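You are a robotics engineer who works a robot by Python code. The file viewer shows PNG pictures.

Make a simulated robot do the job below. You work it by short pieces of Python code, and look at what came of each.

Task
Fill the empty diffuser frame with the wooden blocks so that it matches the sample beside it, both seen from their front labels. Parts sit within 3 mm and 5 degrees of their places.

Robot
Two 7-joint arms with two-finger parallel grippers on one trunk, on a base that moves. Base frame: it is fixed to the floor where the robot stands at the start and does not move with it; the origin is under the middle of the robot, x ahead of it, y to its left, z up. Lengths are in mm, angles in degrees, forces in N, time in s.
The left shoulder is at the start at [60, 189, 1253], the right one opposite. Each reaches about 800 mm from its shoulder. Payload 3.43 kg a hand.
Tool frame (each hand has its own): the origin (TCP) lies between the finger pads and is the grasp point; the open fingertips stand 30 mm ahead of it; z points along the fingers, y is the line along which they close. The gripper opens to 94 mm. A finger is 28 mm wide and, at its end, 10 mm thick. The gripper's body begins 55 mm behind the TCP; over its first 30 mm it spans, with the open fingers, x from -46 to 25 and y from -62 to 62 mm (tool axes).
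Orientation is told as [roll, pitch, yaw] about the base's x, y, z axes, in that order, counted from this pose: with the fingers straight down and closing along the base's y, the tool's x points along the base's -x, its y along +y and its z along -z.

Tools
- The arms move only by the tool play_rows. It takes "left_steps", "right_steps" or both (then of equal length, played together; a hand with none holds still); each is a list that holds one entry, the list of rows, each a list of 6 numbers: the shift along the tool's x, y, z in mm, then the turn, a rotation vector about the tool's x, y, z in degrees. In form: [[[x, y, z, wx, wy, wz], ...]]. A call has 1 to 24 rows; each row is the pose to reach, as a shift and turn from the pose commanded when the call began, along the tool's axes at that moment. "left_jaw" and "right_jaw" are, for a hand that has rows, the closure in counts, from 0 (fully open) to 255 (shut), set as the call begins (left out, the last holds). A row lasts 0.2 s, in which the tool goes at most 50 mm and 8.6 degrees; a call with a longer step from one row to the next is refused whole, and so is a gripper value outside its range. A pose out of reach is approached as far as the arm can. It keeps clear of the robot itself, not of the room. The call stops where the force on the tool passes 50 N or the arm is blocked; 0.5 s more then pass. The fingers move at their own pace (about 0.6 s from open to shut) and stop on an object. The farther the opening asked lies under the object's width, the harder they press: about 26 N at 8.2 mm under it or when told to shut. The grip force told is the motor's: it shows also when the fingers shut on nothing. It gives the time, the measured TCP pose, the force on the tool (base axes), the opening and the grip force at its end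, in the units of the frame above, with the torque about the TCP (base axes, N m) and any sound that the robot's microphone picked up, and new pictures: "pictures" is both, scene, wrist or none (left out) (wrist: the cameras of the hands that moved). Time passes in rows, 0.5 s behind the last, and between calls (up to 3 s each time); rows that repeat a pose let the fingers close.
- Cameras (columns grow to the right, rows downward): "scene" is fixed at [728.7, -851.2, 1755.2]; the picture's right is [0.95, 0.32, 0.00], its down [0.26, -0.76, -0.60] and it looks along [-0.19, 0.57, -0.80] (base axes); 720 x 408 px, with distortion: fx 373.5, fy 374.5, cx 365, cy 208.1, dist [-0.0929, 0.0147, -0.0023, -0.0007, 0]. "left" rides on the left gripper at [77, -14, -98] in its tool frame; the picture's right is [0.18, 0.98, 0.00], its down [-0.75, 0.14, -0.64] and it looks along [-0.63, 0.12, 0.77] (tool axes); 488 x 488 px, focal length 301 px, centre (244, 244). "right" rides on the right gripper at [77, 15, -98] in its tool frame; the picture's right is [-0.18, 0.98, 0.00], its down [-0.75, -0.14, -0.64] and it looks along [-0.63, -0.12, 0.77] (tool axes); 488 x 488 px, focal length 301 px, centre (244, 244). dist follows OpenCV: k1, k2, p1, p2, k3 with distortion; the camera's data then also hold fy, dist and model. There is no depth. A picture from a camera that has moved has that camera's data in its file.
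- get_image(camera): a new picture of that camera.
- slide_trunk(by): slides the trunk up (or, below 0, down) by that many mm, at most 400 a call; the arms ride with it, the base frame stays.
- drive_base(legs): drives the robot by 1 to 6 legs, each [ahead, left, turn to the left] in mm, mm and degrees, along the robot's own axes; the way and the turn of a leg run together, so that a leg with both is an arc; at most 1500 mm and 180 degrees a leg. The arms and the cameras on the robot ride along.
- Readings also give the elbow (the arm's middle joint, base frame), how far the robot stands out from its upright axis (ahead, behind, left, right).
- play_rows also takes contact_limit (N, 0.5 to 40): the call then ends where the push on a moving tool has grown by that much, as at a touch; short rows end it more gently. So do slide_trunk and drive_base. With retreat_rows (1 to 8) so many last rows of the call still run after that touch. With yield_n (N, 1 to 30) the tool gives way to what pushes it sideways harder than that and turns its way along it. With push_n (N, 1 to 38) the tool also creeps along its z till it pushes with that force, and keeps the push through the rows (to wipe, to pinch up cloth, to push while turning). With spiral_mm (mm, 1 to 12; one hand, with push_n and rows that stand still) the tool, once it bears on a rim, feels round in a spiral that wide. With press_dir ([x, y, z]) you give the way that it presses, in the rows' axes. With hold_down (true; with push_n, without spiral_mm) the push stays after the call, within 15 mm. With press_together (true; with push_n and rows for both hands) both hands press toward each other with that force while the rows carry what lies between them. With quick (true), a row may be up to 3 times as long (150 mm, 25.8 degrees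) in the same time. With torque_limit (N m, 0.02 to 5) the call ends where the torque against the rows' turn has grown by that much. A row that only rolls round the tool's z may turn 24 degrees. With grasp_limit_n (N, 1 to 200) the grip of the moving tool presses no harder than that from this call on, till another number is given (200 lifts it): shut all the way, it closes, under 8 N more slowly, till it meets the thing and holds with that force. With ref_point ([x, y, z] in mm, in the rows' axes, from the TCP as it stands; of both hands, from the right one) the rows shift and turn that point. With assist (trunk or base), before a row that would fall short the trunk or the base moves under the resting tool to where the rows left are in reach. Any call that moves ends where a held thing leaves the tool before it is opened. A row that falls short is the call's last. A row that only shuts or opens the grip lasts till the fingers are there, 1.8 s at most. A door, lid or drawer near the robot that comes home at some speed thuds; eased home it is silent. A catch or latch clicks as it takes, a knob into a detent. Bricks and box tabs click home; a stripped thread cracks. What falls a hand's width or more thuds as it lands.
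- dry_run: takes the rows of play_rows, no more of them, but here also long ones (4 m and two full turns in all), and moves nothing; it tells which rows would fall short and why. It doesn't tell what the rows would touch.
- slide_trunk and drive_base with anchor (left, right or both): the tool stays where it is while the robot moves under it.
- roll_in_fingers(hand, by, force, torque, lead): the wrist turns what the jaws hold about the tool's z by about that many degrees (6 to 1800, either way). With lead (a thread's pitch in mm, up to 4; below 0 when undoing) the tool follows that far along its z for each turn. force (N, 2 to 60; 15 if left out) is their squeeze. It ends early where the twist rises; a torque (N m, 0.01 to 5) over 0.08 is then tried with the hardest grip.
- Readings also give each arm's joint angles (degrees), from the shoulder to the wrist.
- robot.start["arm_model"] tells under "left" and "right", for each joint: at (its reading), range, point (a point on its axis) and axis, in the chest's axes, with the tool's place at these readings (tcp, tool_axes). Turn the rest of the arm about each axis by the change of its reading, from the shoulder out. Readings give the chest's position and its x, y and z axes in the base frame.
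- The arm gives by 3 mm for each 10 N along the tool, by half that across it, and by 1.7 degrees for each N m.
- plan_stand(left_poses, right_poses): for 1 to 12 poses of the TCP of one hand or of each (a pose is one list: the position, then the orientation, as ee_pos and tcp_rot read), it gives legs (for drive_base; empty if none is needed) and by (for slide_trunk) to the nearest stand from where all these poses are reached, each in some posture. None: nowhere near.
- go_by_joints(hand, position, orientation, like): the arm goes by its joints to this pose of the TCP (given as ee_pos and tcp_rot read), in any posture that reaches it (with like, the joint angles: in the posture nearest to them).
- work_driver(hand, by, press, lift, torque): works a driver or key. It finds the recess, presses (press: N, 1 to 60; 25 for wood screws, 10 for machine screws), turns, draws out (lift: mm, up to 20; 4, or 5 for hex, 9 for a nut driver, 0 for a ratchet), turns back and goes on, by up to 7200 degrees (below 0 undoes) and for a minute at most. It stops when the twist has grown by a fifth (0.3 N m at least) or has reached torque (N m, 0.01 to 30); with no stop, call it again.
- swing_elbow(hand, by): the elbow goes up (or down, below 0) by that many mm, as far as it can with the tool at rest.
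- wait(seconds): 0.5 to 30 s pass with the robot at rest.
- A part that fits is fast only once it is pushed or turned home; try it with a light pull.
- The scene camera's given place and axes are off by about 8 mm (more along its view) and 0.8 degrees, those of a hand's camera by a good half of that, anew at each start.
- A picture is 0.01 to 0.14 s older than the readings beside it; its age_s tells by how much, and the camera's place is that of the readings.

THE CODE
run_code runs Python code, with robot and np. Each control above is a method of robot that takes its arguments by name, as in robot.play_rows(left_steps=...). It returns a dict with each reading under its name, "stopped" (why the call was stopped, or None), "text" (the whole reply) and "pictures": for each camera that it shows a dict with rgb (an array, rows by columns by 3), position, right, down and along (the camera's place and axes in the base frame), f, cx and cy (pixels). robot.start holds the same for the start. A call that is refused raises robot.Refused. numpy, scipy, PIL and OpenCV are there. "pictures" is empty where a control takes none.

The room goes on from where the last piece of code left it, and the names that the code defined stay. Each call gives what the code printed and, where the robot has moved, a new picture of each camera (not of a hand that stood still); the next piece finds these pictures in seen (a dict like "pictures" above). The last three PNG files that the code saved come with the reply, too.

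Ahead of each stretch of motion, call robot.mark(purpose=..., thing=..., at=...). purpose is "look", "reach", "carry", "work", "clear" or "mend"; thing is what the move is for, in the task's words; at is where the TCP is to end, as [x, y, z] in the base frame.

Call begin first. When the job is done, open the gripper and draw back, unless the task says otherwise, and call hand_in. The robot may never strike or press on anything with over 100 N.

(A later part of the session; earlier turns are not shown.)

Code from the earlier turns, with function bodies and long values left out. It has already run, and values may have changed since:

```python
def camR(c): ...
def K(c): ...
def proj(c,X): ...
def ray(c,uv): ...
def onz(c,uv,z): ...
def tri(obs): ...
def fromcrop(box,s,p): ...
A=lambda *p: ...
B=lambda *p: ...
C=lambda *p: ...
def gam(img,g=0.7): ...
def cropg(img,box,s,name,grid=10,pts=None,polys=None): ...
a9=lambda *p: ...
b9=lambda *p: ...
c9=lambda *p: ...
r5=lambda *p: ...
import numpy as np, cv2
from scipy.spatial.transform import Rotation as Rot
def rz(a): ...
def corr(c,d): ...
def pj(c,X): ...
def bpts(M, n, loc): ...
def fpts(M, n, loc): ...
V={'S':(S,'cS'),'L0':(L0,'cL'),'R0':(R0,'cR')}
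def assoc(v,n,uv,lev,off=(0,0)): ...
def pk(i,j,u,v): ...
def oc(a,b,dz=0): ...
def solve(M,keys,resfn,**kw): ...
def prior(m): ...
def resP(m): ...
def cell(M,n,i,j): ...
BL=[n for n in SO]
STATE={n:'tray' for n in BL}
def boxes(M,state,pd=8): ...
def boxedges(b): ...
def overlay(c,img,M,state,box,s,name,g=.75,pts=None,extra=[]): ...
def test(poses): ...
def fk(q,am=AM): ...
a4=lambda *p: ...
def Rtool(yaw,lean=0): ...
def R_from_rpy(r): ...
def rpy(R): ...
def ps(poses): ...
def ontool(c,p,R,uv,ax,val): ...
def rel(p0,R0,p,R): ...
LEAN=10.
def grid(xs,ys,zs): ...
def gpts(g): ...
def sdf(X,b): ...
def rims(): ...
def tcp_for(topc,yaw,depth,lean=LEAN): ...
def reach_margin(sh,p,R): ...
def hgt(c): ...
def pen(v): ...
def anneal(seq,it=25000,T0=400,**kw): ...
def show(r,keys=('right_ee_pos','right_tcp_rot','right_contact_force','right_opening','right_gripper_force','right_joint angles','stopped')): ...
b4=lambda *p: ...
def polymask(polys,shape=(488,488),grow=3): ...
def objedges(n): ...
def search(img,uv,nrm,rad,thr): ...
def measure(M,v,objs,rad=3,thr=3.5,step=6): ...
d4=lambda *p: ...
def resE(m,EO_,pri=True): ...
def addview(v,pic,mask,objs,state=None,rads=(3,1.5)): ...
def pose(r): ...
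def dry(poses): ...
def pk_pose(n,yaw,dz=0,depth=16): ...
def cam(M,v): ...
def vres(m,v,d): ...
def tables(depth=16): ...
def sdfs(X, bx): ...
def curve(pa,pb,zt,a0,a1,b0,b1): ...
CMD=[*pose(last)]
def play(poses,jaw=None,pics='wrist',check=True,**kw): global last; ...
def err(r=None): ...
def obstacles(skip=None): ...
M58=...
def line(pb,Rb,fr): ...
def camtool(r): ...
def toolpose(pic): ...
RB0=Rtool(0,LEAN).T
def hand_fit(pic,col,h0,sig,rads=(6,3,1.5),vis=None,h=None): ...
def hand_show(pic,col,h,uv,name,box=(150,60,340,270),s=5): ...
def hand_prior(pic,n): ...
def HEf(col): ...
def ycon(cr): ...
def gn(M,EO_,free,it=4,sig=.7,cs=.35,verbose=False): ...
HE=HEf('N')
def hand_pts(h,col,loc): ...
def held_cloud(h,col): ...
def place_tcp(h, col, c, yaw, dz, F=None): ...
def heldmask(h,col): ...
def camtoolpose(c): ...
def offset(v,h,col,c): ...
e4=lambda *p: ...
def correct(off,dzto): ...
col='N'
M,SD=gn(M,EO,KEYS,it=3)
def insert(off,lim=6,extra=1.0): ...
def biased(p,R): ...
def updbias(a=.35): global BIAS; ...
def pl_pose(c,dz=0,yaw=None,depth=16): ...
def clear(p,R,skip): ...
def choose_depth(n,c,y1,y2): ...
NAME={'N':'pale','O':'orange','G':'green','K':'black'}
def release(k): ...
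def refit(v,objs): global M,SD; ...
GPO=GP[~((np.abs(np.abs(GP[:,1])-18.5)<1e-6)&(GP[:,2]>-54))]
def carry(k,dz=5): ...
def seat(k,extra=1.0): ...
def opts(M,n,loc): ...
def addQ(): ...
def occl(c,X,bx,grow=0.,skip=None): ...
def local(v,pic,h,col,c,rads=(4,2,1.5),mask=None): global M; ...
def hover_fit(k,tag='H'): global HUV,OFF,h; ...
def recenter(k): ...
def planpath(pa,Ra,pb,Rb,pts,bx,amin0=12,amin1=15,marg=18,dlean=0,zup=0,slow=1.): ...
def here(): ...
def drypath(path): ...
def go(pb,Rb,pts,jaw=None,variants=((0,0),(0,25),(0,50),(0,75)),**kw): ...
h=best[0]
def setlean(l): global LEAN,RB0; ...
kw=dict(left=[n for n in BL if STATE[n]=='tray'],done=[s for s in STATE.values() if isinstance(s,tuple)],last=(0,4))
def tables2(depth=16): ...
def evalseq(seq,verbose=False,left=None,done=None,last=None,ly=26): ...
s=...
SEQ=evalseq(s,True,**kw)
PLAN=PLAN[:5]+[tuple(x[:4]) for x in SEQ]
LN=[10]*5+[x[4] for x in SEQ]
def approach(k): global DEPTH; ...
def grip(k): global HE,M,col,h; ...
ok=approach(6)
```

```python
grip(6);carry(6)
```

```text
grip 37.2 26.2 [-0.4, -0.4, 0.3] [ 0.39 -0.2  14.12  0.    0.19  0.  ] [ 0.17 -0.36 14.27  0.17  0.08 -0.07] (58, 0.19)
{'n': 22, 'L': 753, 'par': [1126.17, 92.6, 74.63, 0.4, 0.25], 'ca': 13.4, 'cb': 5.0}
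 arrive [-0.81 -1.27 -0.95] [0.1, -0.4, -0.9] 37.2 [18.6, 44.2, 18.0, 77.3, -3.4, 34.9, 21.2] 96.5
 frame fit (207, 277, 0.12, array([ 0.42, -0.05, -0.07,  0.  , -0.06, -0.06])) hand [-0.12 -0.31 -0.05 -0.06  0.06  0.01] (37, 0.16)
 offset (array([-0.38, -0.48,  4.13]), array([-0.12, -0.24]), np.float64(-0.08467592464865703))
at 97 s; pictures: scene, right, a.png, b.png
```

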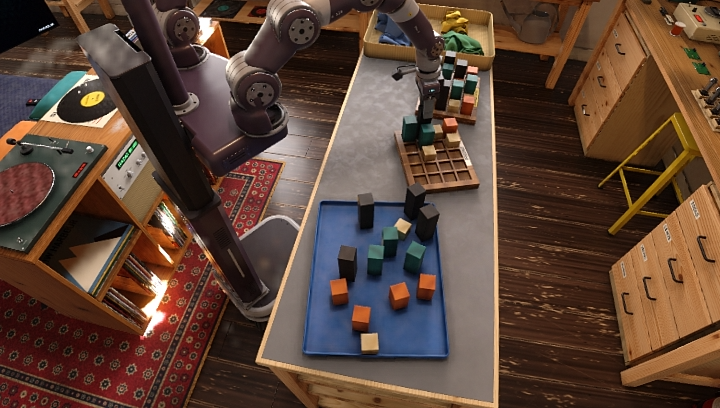

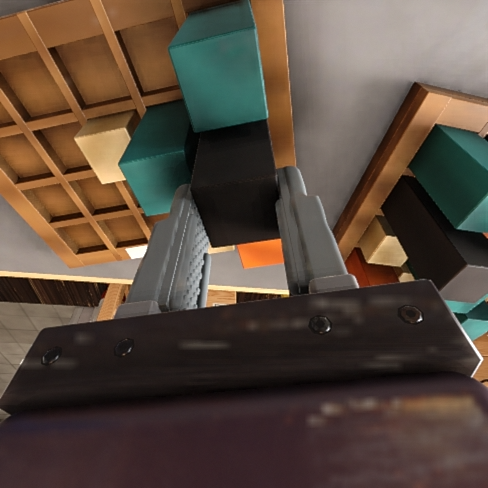

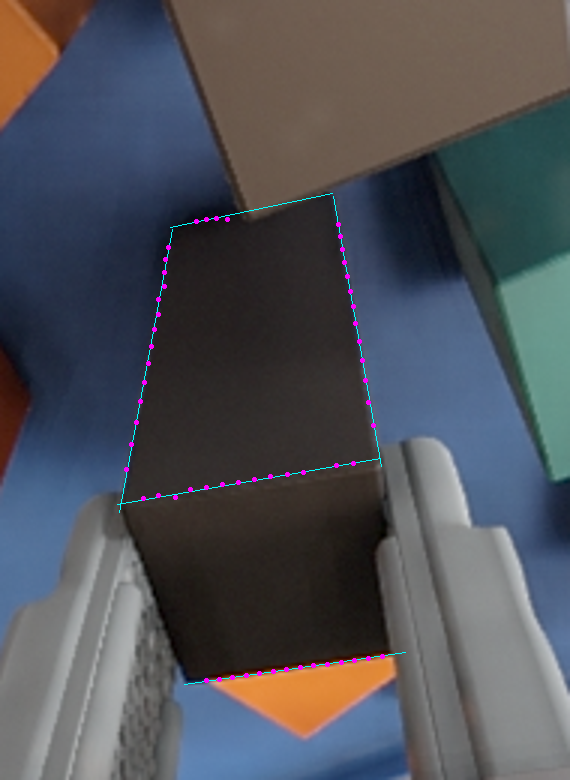

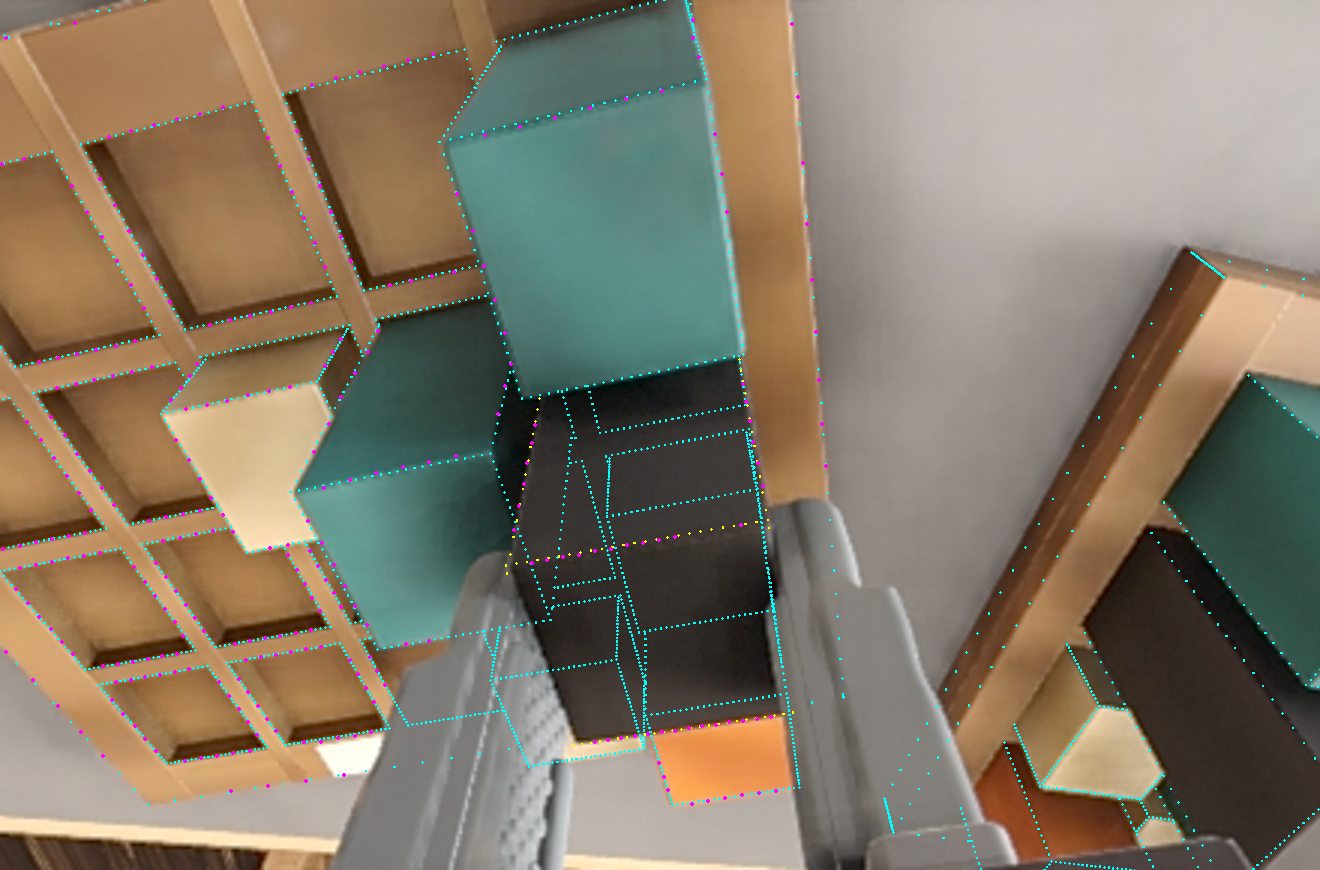

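```python
OFF[0][1]+=.15
seat(6);release(6)
if approach(7): grip(7);carry(7)
```

```text
seated None [0.9, 0.6, -1.0] (189, 263, 0.13, array([ 0.38, -0.22, -0.48, -0.05, -0.03, -0.04])) (array([ 0.76, -0.18, -9.81]), array([0.03, 0.24]), np.float64(0.4257022530815391))
 released 58.0 [0.6, 0.1, -0.2] 98.5
7 O1 (0, 2) lean 0.0 depth 24 14.9 K4 12.2 G5
{'n': 21, 'L': 723, 'par': [1047.29, 18.0, 78.0, 0.12, 0.5], 'ca': 7.4, 'cb': 10.2}
 arrive [-0.93 -0.61  1.94] [0.4, 0.6, 1.5] 58.0 [106.0, 43.7, 27.4, 90.4, 1.8, 18.1, 17.0] 103.1
 fit A7 78 0.22 [ 0.04 -0.04  0.23  0.01  0.06  0.03]
 grasp offset [1.16 0.05 0.33] [-0.02  0.06  0.33]
 grip 37.2 26.4 [0.0, 0.3, 2.2] [ 1.16 -0.2   6.33  0.    0.06  0.  ] [ 1.11 -0.21  5.88  0.08  0.17  0.04] (35, 0.08)
{'n': 22, 'L': 700, 'par': [1084.75, 103.75, 12.0, 0.12, 0.5], 'ca': 15.0, 'cb': 5.0}
 arrive [ 0.96  0.48 -0.55] [-1.7, 0.2, -0.1] 37.2 [29.5, 43.8, 24.7, 84.4, -0.3, 26.0, 8.0] 109.0
 frame fit (133, 175, 0.11, array([-0.15, -0.53,  0.69, -0.02, -0.02,  0.04])) hand [-0.01 -0.05 -0.09  0.05  0.08  0.01] (62, 0.08)
 offset (array([ 0.87, -0.37,  3.8 ]), array([-0.05, -0.29]), np.float64(-0.04038696859115731))
at 109 s; pictures: scene, right, c.png, a.png, b.png
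```

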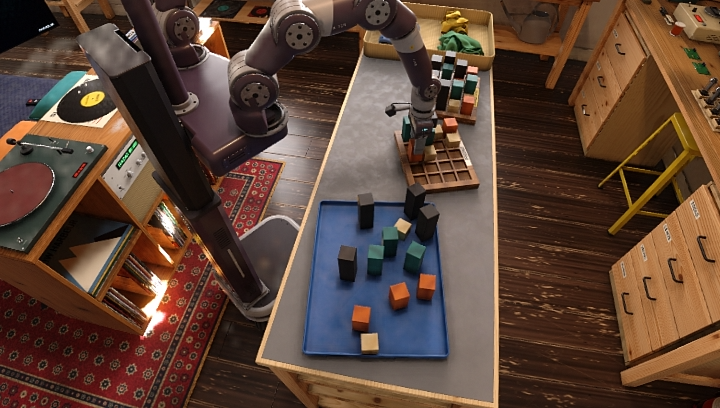

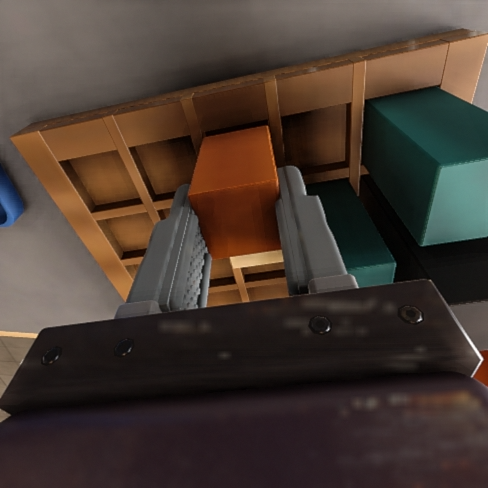

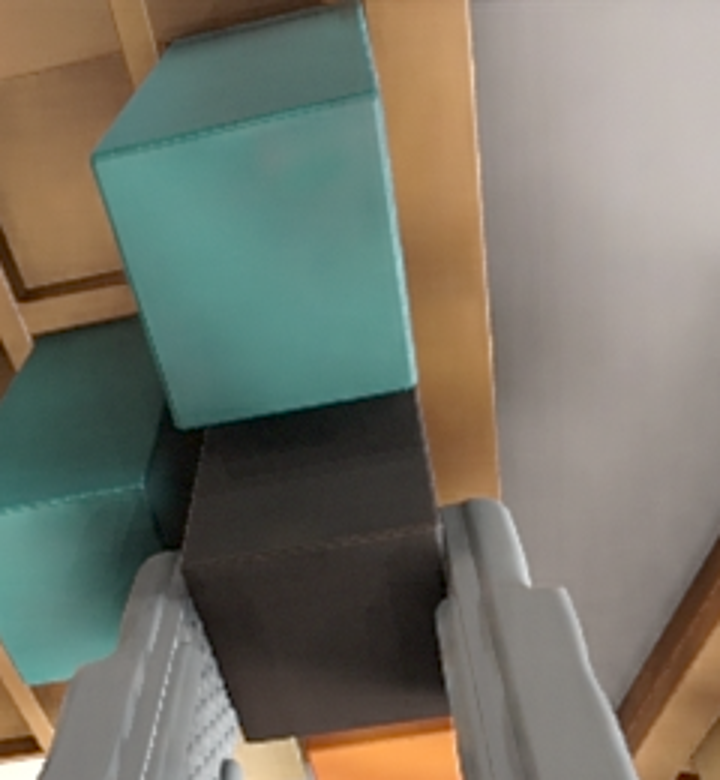

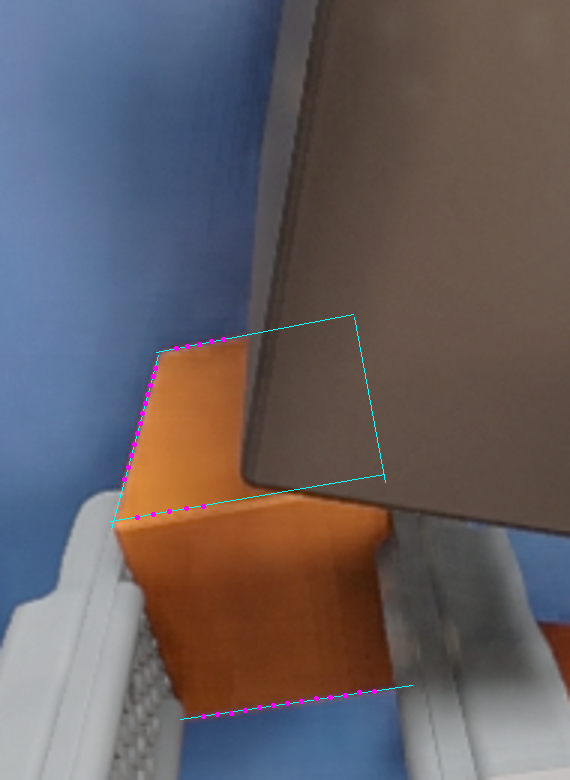

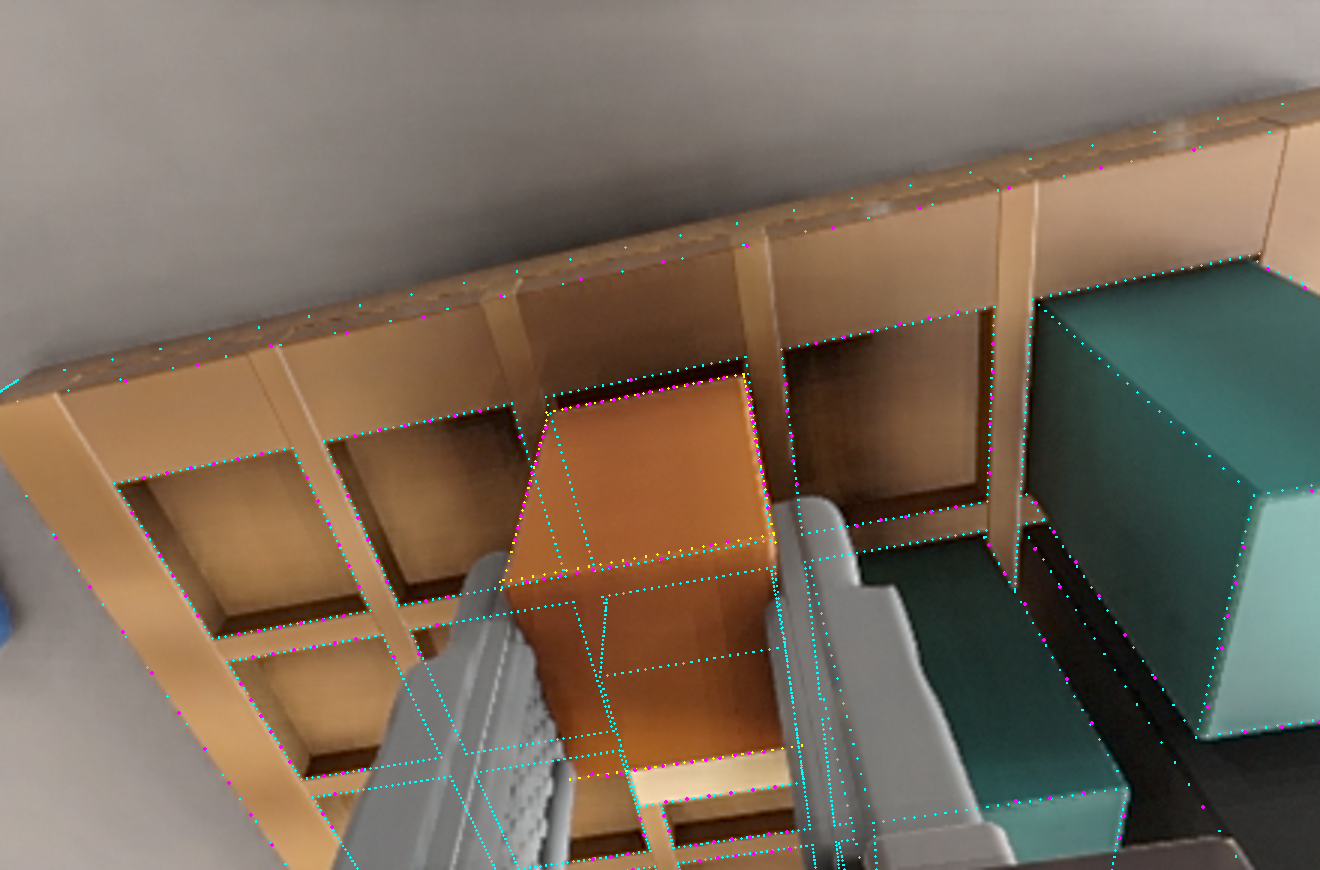

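```python
seat.__defaults__=(1.4,)
seat(7);release(7)
if approach(8): grip(8);carry(8)
```

```text
seated None [-0.4, -1.6, 3.9] (114, 150, 0.13, array([ 0.51, -0.38, -0.72,  0.03, -0.05, -0.04])) (array([ 0.25,  0.24, -9.78]), array([0.09, 0.19]), np.float64(0.052024077678218816))
 released 57.8 [0.5, 0.1, 0.0] 111.8
8 N4 (3, 1) lean 9.0 depth 17 8.5 rim 10.3 F
{'n': 22, 'L': 703, 'par': [1030.08, 18.0, 25.0, 0.25, 0.5], 'ca': 9.3, 'cb': 8.5}
 arrive [-0.1   0.17  0.02] [0.2, 0.3, 0.0] 57.8 [103.7, 64.0, 18.3, 58.9, -7.5, 30.7, 35.0] 117.0
 fit A8 76 0.22 [ 0.52 -0.05 -0.47 -0.06 -0.02  0.  ]
 grasp offset [ 0.67 -0.55  0.03] [-0.    0.01  0.17]
 grip 37.1 26.0 [0.8, -0.4, 0.7] [-0.65 -0.2  13.03  0.    0.01  0.  ] [-0.44 -0.26 12.24  0.09  0.13  0.05] (42, 0.12)
{'n': 22, 'L': 752, 'par': [1050.0, 33.0, 12.0, 0.4, 0.4], 'ca': -1.0, 'cb': 5.0}
 arrive [-0.12  0.39  1.27] [0.2, 0.6, -0.5] 37.1 [35.8, 65.1, 15.2, 53.7, -0.9, 36.3, 2.0] 123.6
 frame fit (131, 162, 0.21, array([ 0.03, -0.65,  0.29, -0.06,  0.01,  0.01])) hand [ 0.17  0.1  -0.07  0.04  0.06 -0.05] (59, 0.1)
 offset (array([ 0.79, -0.56,  4.  ]), array([0.29, 0.02]), np.float64(-0.13547057732324674))
at 124 s; pictures: scene, right, c.png, a.png, b.png
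```

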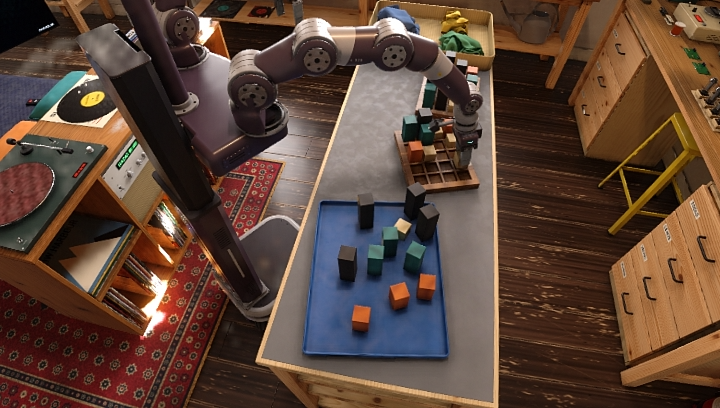

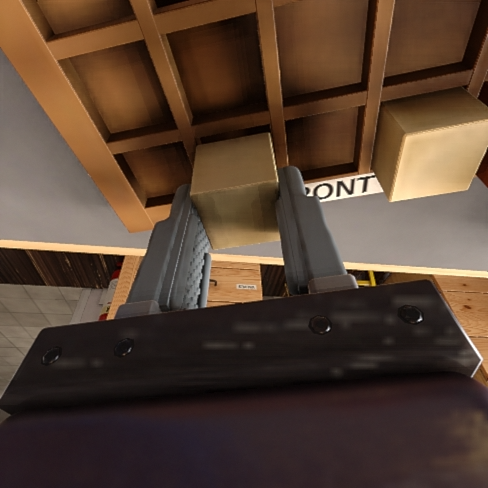

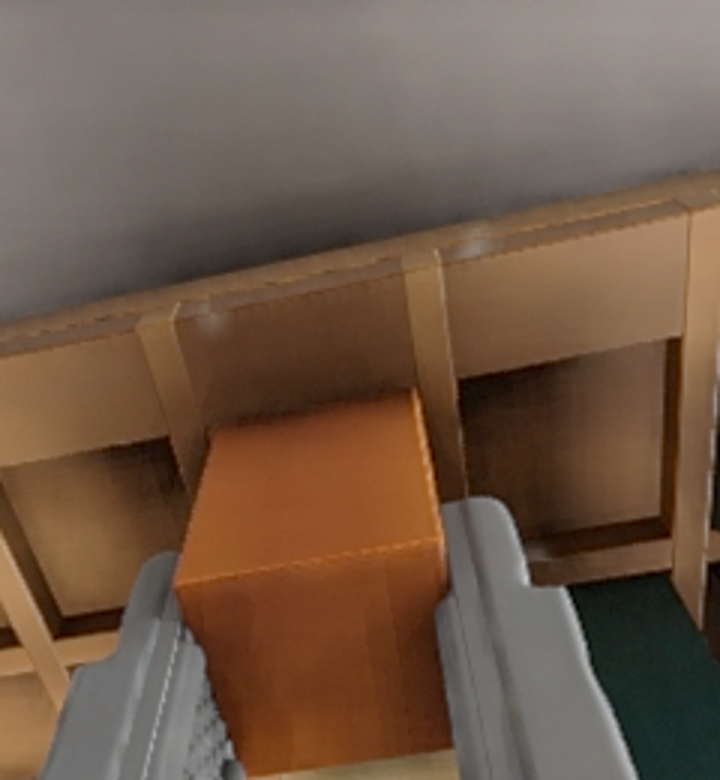

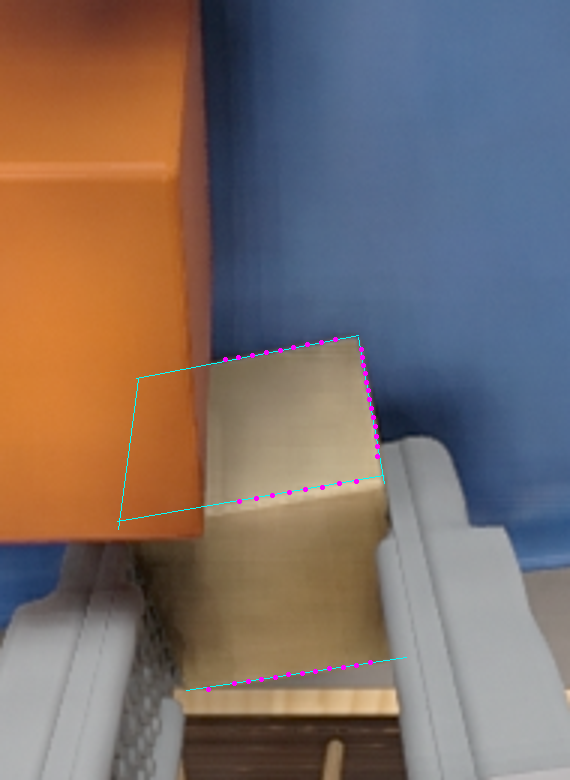

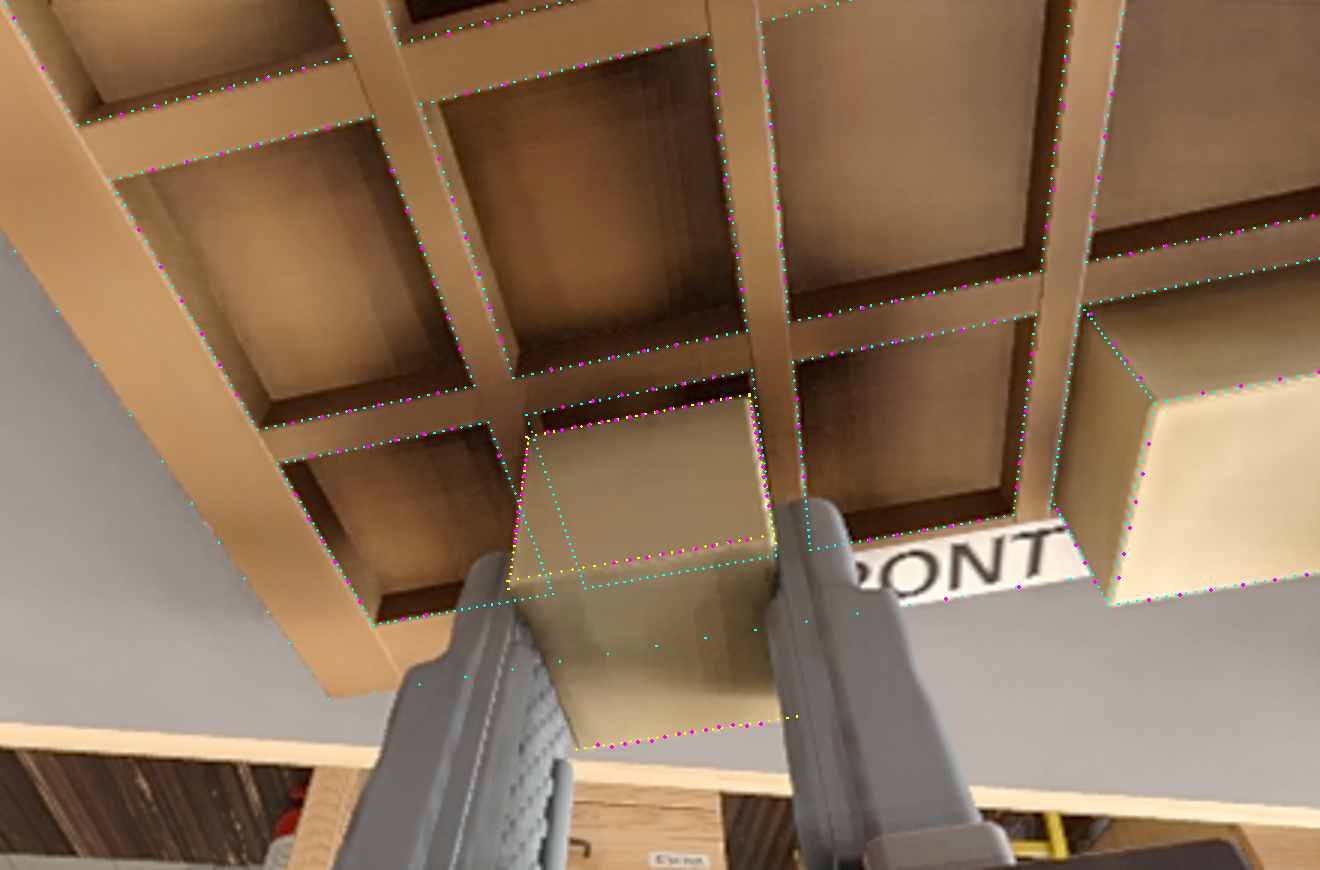

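```python
seat(8);release(8)
if approach(9): grip(9);carry(9)
```

```text
seated None [0.1, -0.7, -0.2] (121, 150, 0.2, array([ 0.1 , -0.03,  0.17,  0.01,  0.03, -0.07])) (array([ -0.03,  -0.13, -10.13]), array([-0.07,  0.14]), np.float64(0.3460041503404696))
 released 58.2 [-0.9, 0.8, 0.4] 125.4
9 O2 (2, 2) lean 5.0 depth 24 33.2 G3 9.4 G5
{'n': 18, 'L': 600, 'par': [1030.08, 18.0, 25.0, 0.5, 0.4], 'ca': 9.3, 'cb': 10.2}
 arrive [-0.6   0.56 -0.33] [-0.1, 0.2, 0.2] 58.2 [93.8, 54.5, 24.8, 65.4, 9.7, 32.8, -73.0] 129.6
 fit A9 107 0.26 [-0.17 -0.23 -0.34 -0.1  -0.05  0.05]
 grasp offset [-0.31  0.52 -1.36] [-0.09  0.24 -0.05]
 grip 37.0 25.6 [-0.3, -0.7, 0.3] [-1.33 -0.2   4.65  0.    0.24  0.  ] [-1.36 -0.55  4.45  0.3   0.42  0.07] (62, 0.14)
{'n': 19, 'L': 647, 'par': [1074.41, 15.0, 12.0, 0.4, 0.5], 'ca': 27.9, 'cb': 5.0}
 arrive [0.61 0.09 0.77] [0.2, 0.1, -0.6] 37.0 [30.4, 54.6, 21.7, 62.7, -1.7, 34.9, 8.2] 135.9
 frame fit (118, 219, 0.14, array([ 0.2 ,  0.02, -0.31,  0.1 , -0.05, -0.02])) hand [ 0.25  0.17 -0.01  0.    0.07 -0.03] (47, 0.16)
 offset (array([ 0.99, -0.31,  4.1 ]), array([ 0.14, -0.16]), np.float64(-0.05067891908580435))
at 136 s; pictures: scene, right, c.png, a.png, b.png
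```

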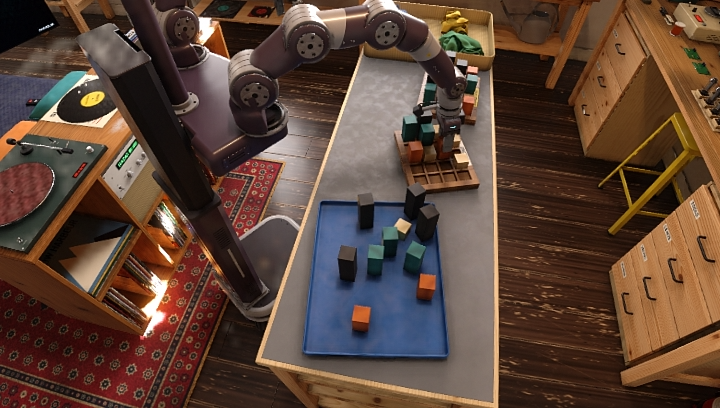

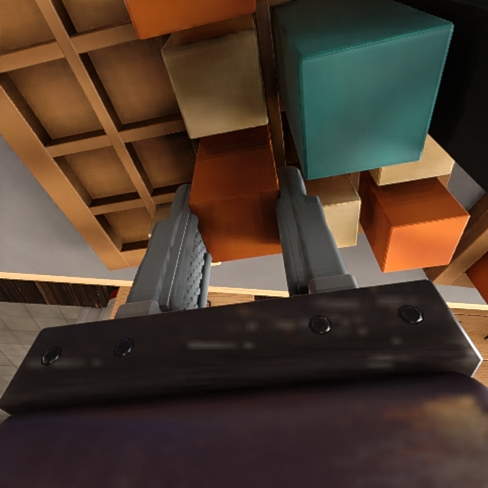

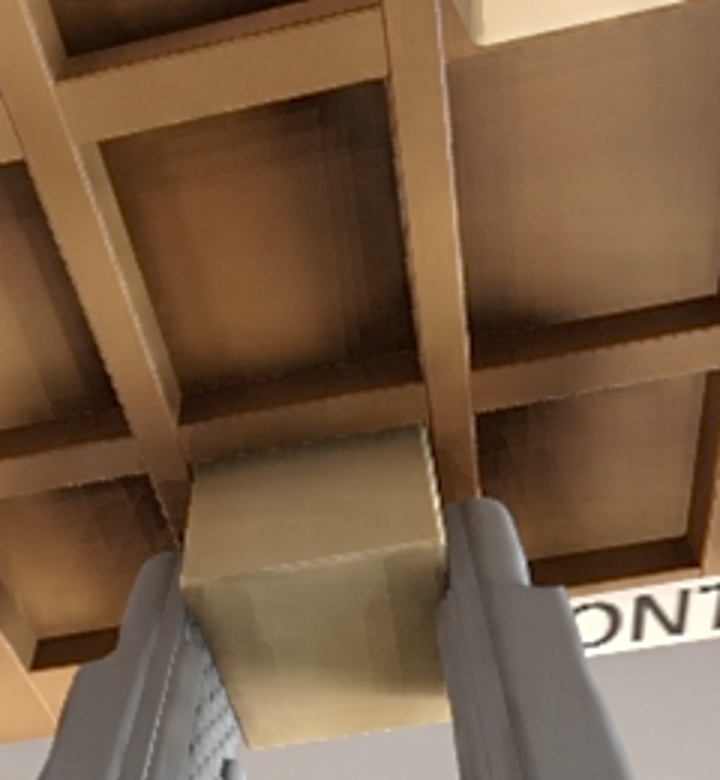

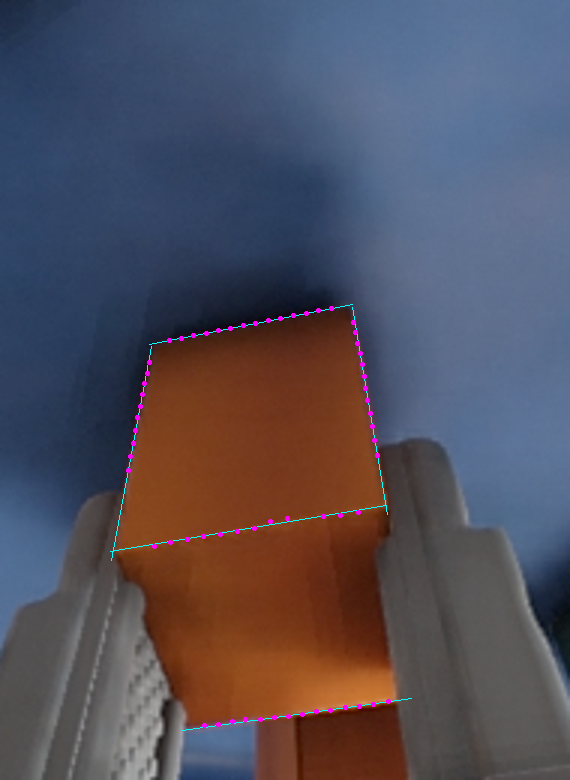

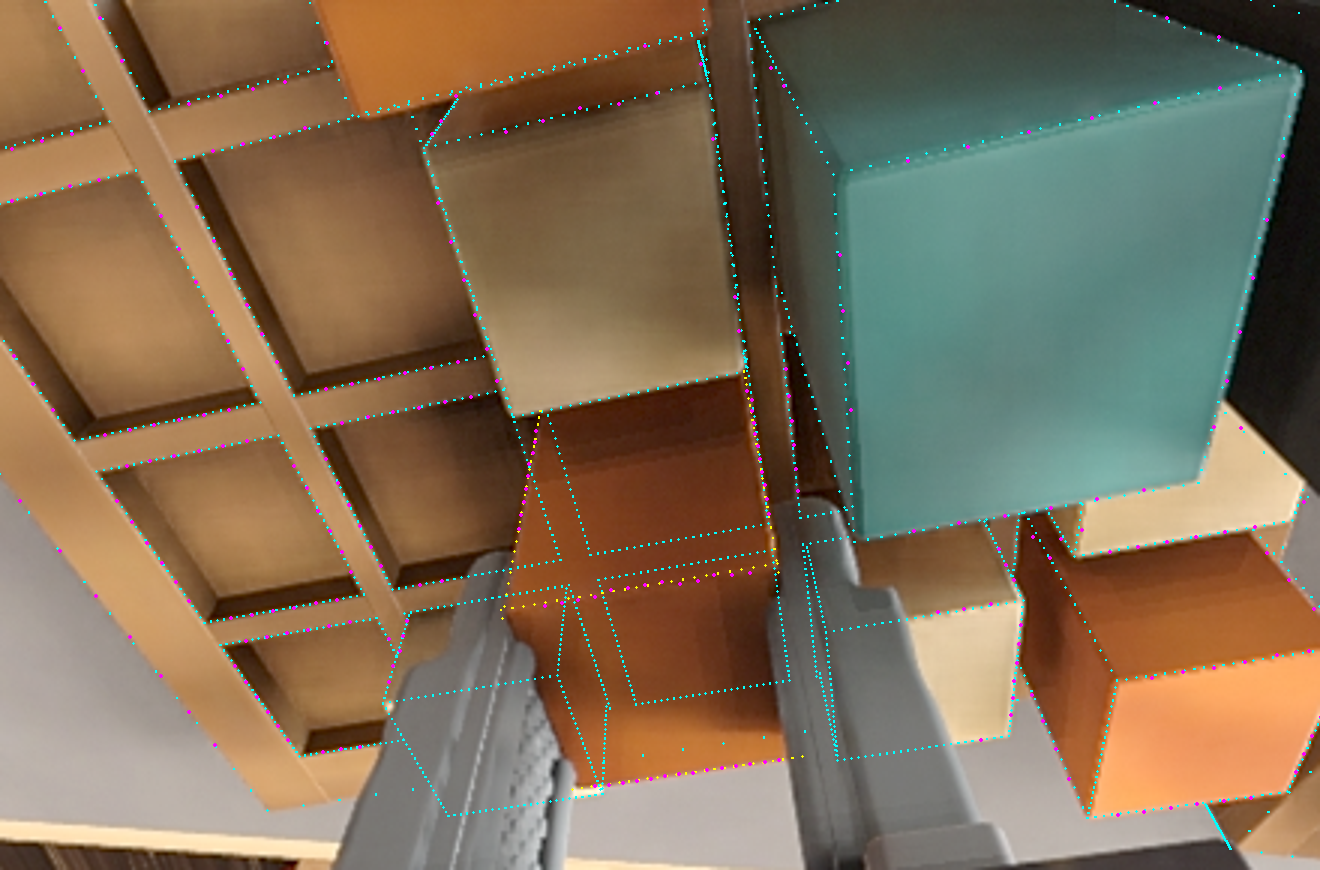

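```python
seat(9);release(9)
if approach(10): grip(10);carry(10)
```

```text
seated None [0.3, -0.2, 1.0] (112, 198, 0.16, array([-0.13, -0.77,  0.22,  0.01, -0.03,  0.06])) (array([-0.33,  0.25, -9.57]), array([ 0.15, -0.16]), np.float64(-0.05101622310641574))
 released 58.1 [-0.3, -0.2, -0.3] 138.0
10 G4 (3, 2) lean 9.0 depth 24 18.4 O3 15.3 O2
{'n': 17, 'L': 516, 'par': [1030.08, 42.44, 25.0, 0.25, 0.12], 'ca': 8.1, 'cb': 10.2}
 arrive [ 2.08 -0.43  0.49] [-0.4, 0.2, -0.5] 58.1 [79.6, 42.4, 28.9, 81.8, 4.1, 17.4, -8.6] 141.8
 fit A10 94 0.25 [-0.43 -0.02  0.01  0.02  0.07 -0.02]
 grasp offset [ 2.07  0.96 -1.61] [ 0.02 -0.07 -0.05]
 grip 37.2 26.3 [-0.2, 0.2, 3.9] [ 0.19 -0.2   4.39  0.   -0.07  0.  ] [-0.07 -0.34  5.08  0.17 -0.02  0.08] (50, 0.13)
{'n': 18, 'L': 593, 'par': [1101.36, 15.0, 28.81, 0.25, 0.4], 'ca': 20.3, 'cb': 5.0}
 arrive [-0.38  1.36 -1.51] [-0.1, -0.7, -0.9] 37.2 [30.7, 60.1, 14.8, 55.6, -2.4, 40.1, 8.0] 146.7
 frame fit (88, 208, 0.19, array([-0.17, -0.06, -0.3 ,  0.02, -0.06,  0.02])) hand [-0.12  0.03  0.01  0.07 -0.03 -0.01] (39, 0.47)
 offset (array([-0.44,  0.11,  3.63]), array([0.21, 0.12]), np.float64(0.06570512729467737))
at 147 s; pictures: scene, right, c.png, a.png, b.png
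```

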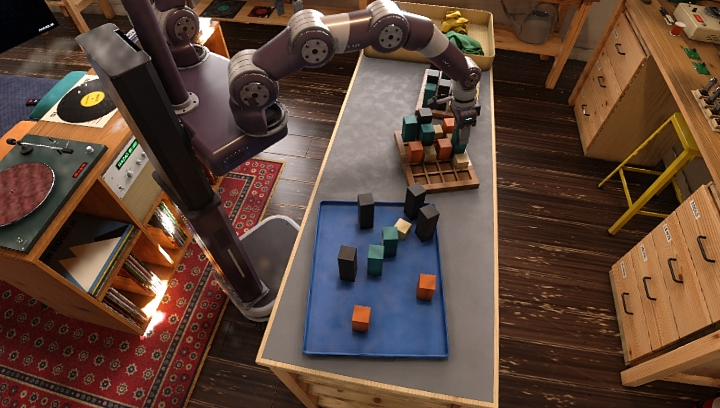

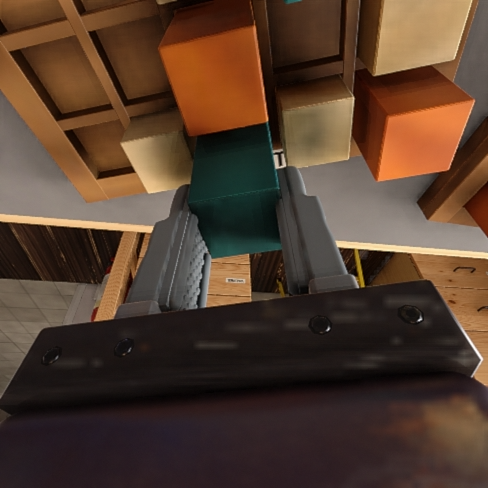

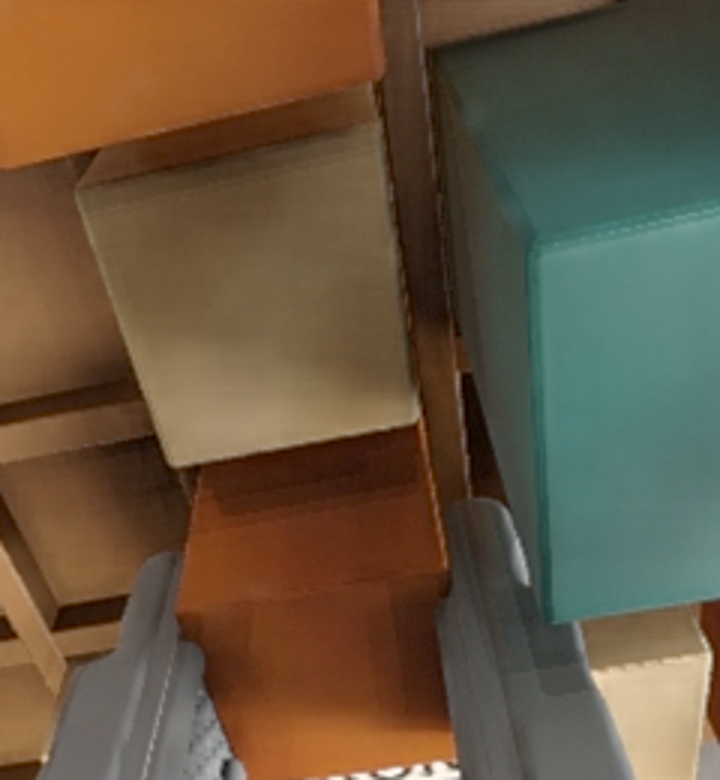

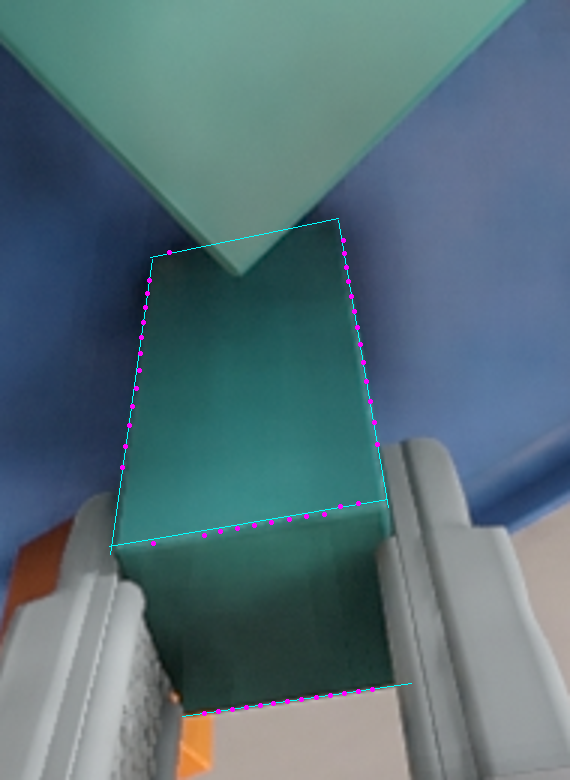

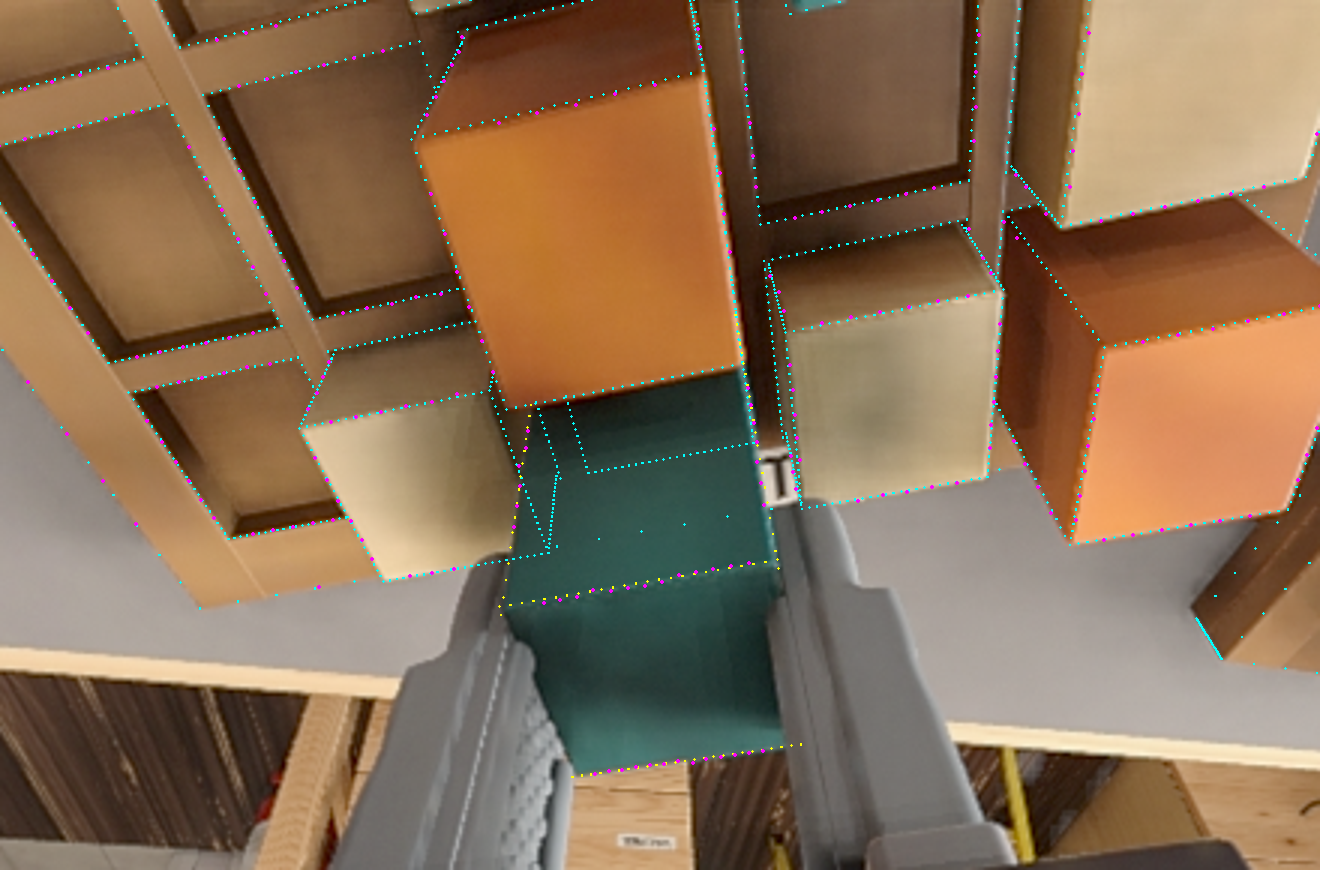

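```python
seat(10);release(10)
if approach(11): grip(11);carry(11)
```

```text
seated None [0.5, -0.2, 1.5] (89, 209, 0.2, array([-0.61,  0.21,  0.82,  0.08,  0.  ,  0.01])) (array([-0.04, -0.11, -9.67]), array([-0.36, -0.19]), np.float64(0.11722022839867918))
 released 58.2 [0.5, 0.3, 0.2] 148.8
11 K3 (2, 3) lean 9.0 depth 24 11.3 K2 10.2 K5
{'n': 14, 'L': 402, 'par': [1035.38, 18.0, 25.0, 0.25, 0.12], 'ca': 9.7, 'cb': 10.2}
 arrive [-0.01 -2.17 -1.38] [0.0, 0.5, -0.6] 58.2 [69.6, 37.2, 31.8, 80.6, 18.0, 25.3, -68.5] 152.0
 fit A11 100 0.32 [ 0.08 -0.3   0.08 -0.02 -0.    0.  ]
 grasp offset [-0.85  1.   -1.58] [ 0.18  0.08 -0.18]
 grip 37.3 25.4 [-0.5, 0.2, 1.0] [-2.71 -0.2   4.42  0.    0.08  0.  ] [-3.15 -0.4   5.47 -0.15  0.03  0.1 ] (61, 0.2)
{'n': 17, 'L': 535, 'par': [1117.97, 15.0, 74.94, 0.12, 0.5], 'ca': 3.1, 'cb': 5.0}
 arrive [-0.73  0.1   0.78] [0.0, -0.2, -0.8] 37.5 [24.9, 46.2, 22.3, 68.1, -3.3, 34.0, 14.9] 156.7
 frame fit (91, 236, 0.12, array([-0.35, -0.26, -0.7 , -0.09, -0.  ,  0.03])) hand [-0.11 -0.12  0.08 -0.01  0.03 -0.  ] (35, 0.26)
 offset (array([-0.17,  0.29,  5.2 ]), array([ 0.24, -0.13]), np.float64(-0.051013753660804184))
at 157 s; pictures: scene, right, c.png, a.png, b.png
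```

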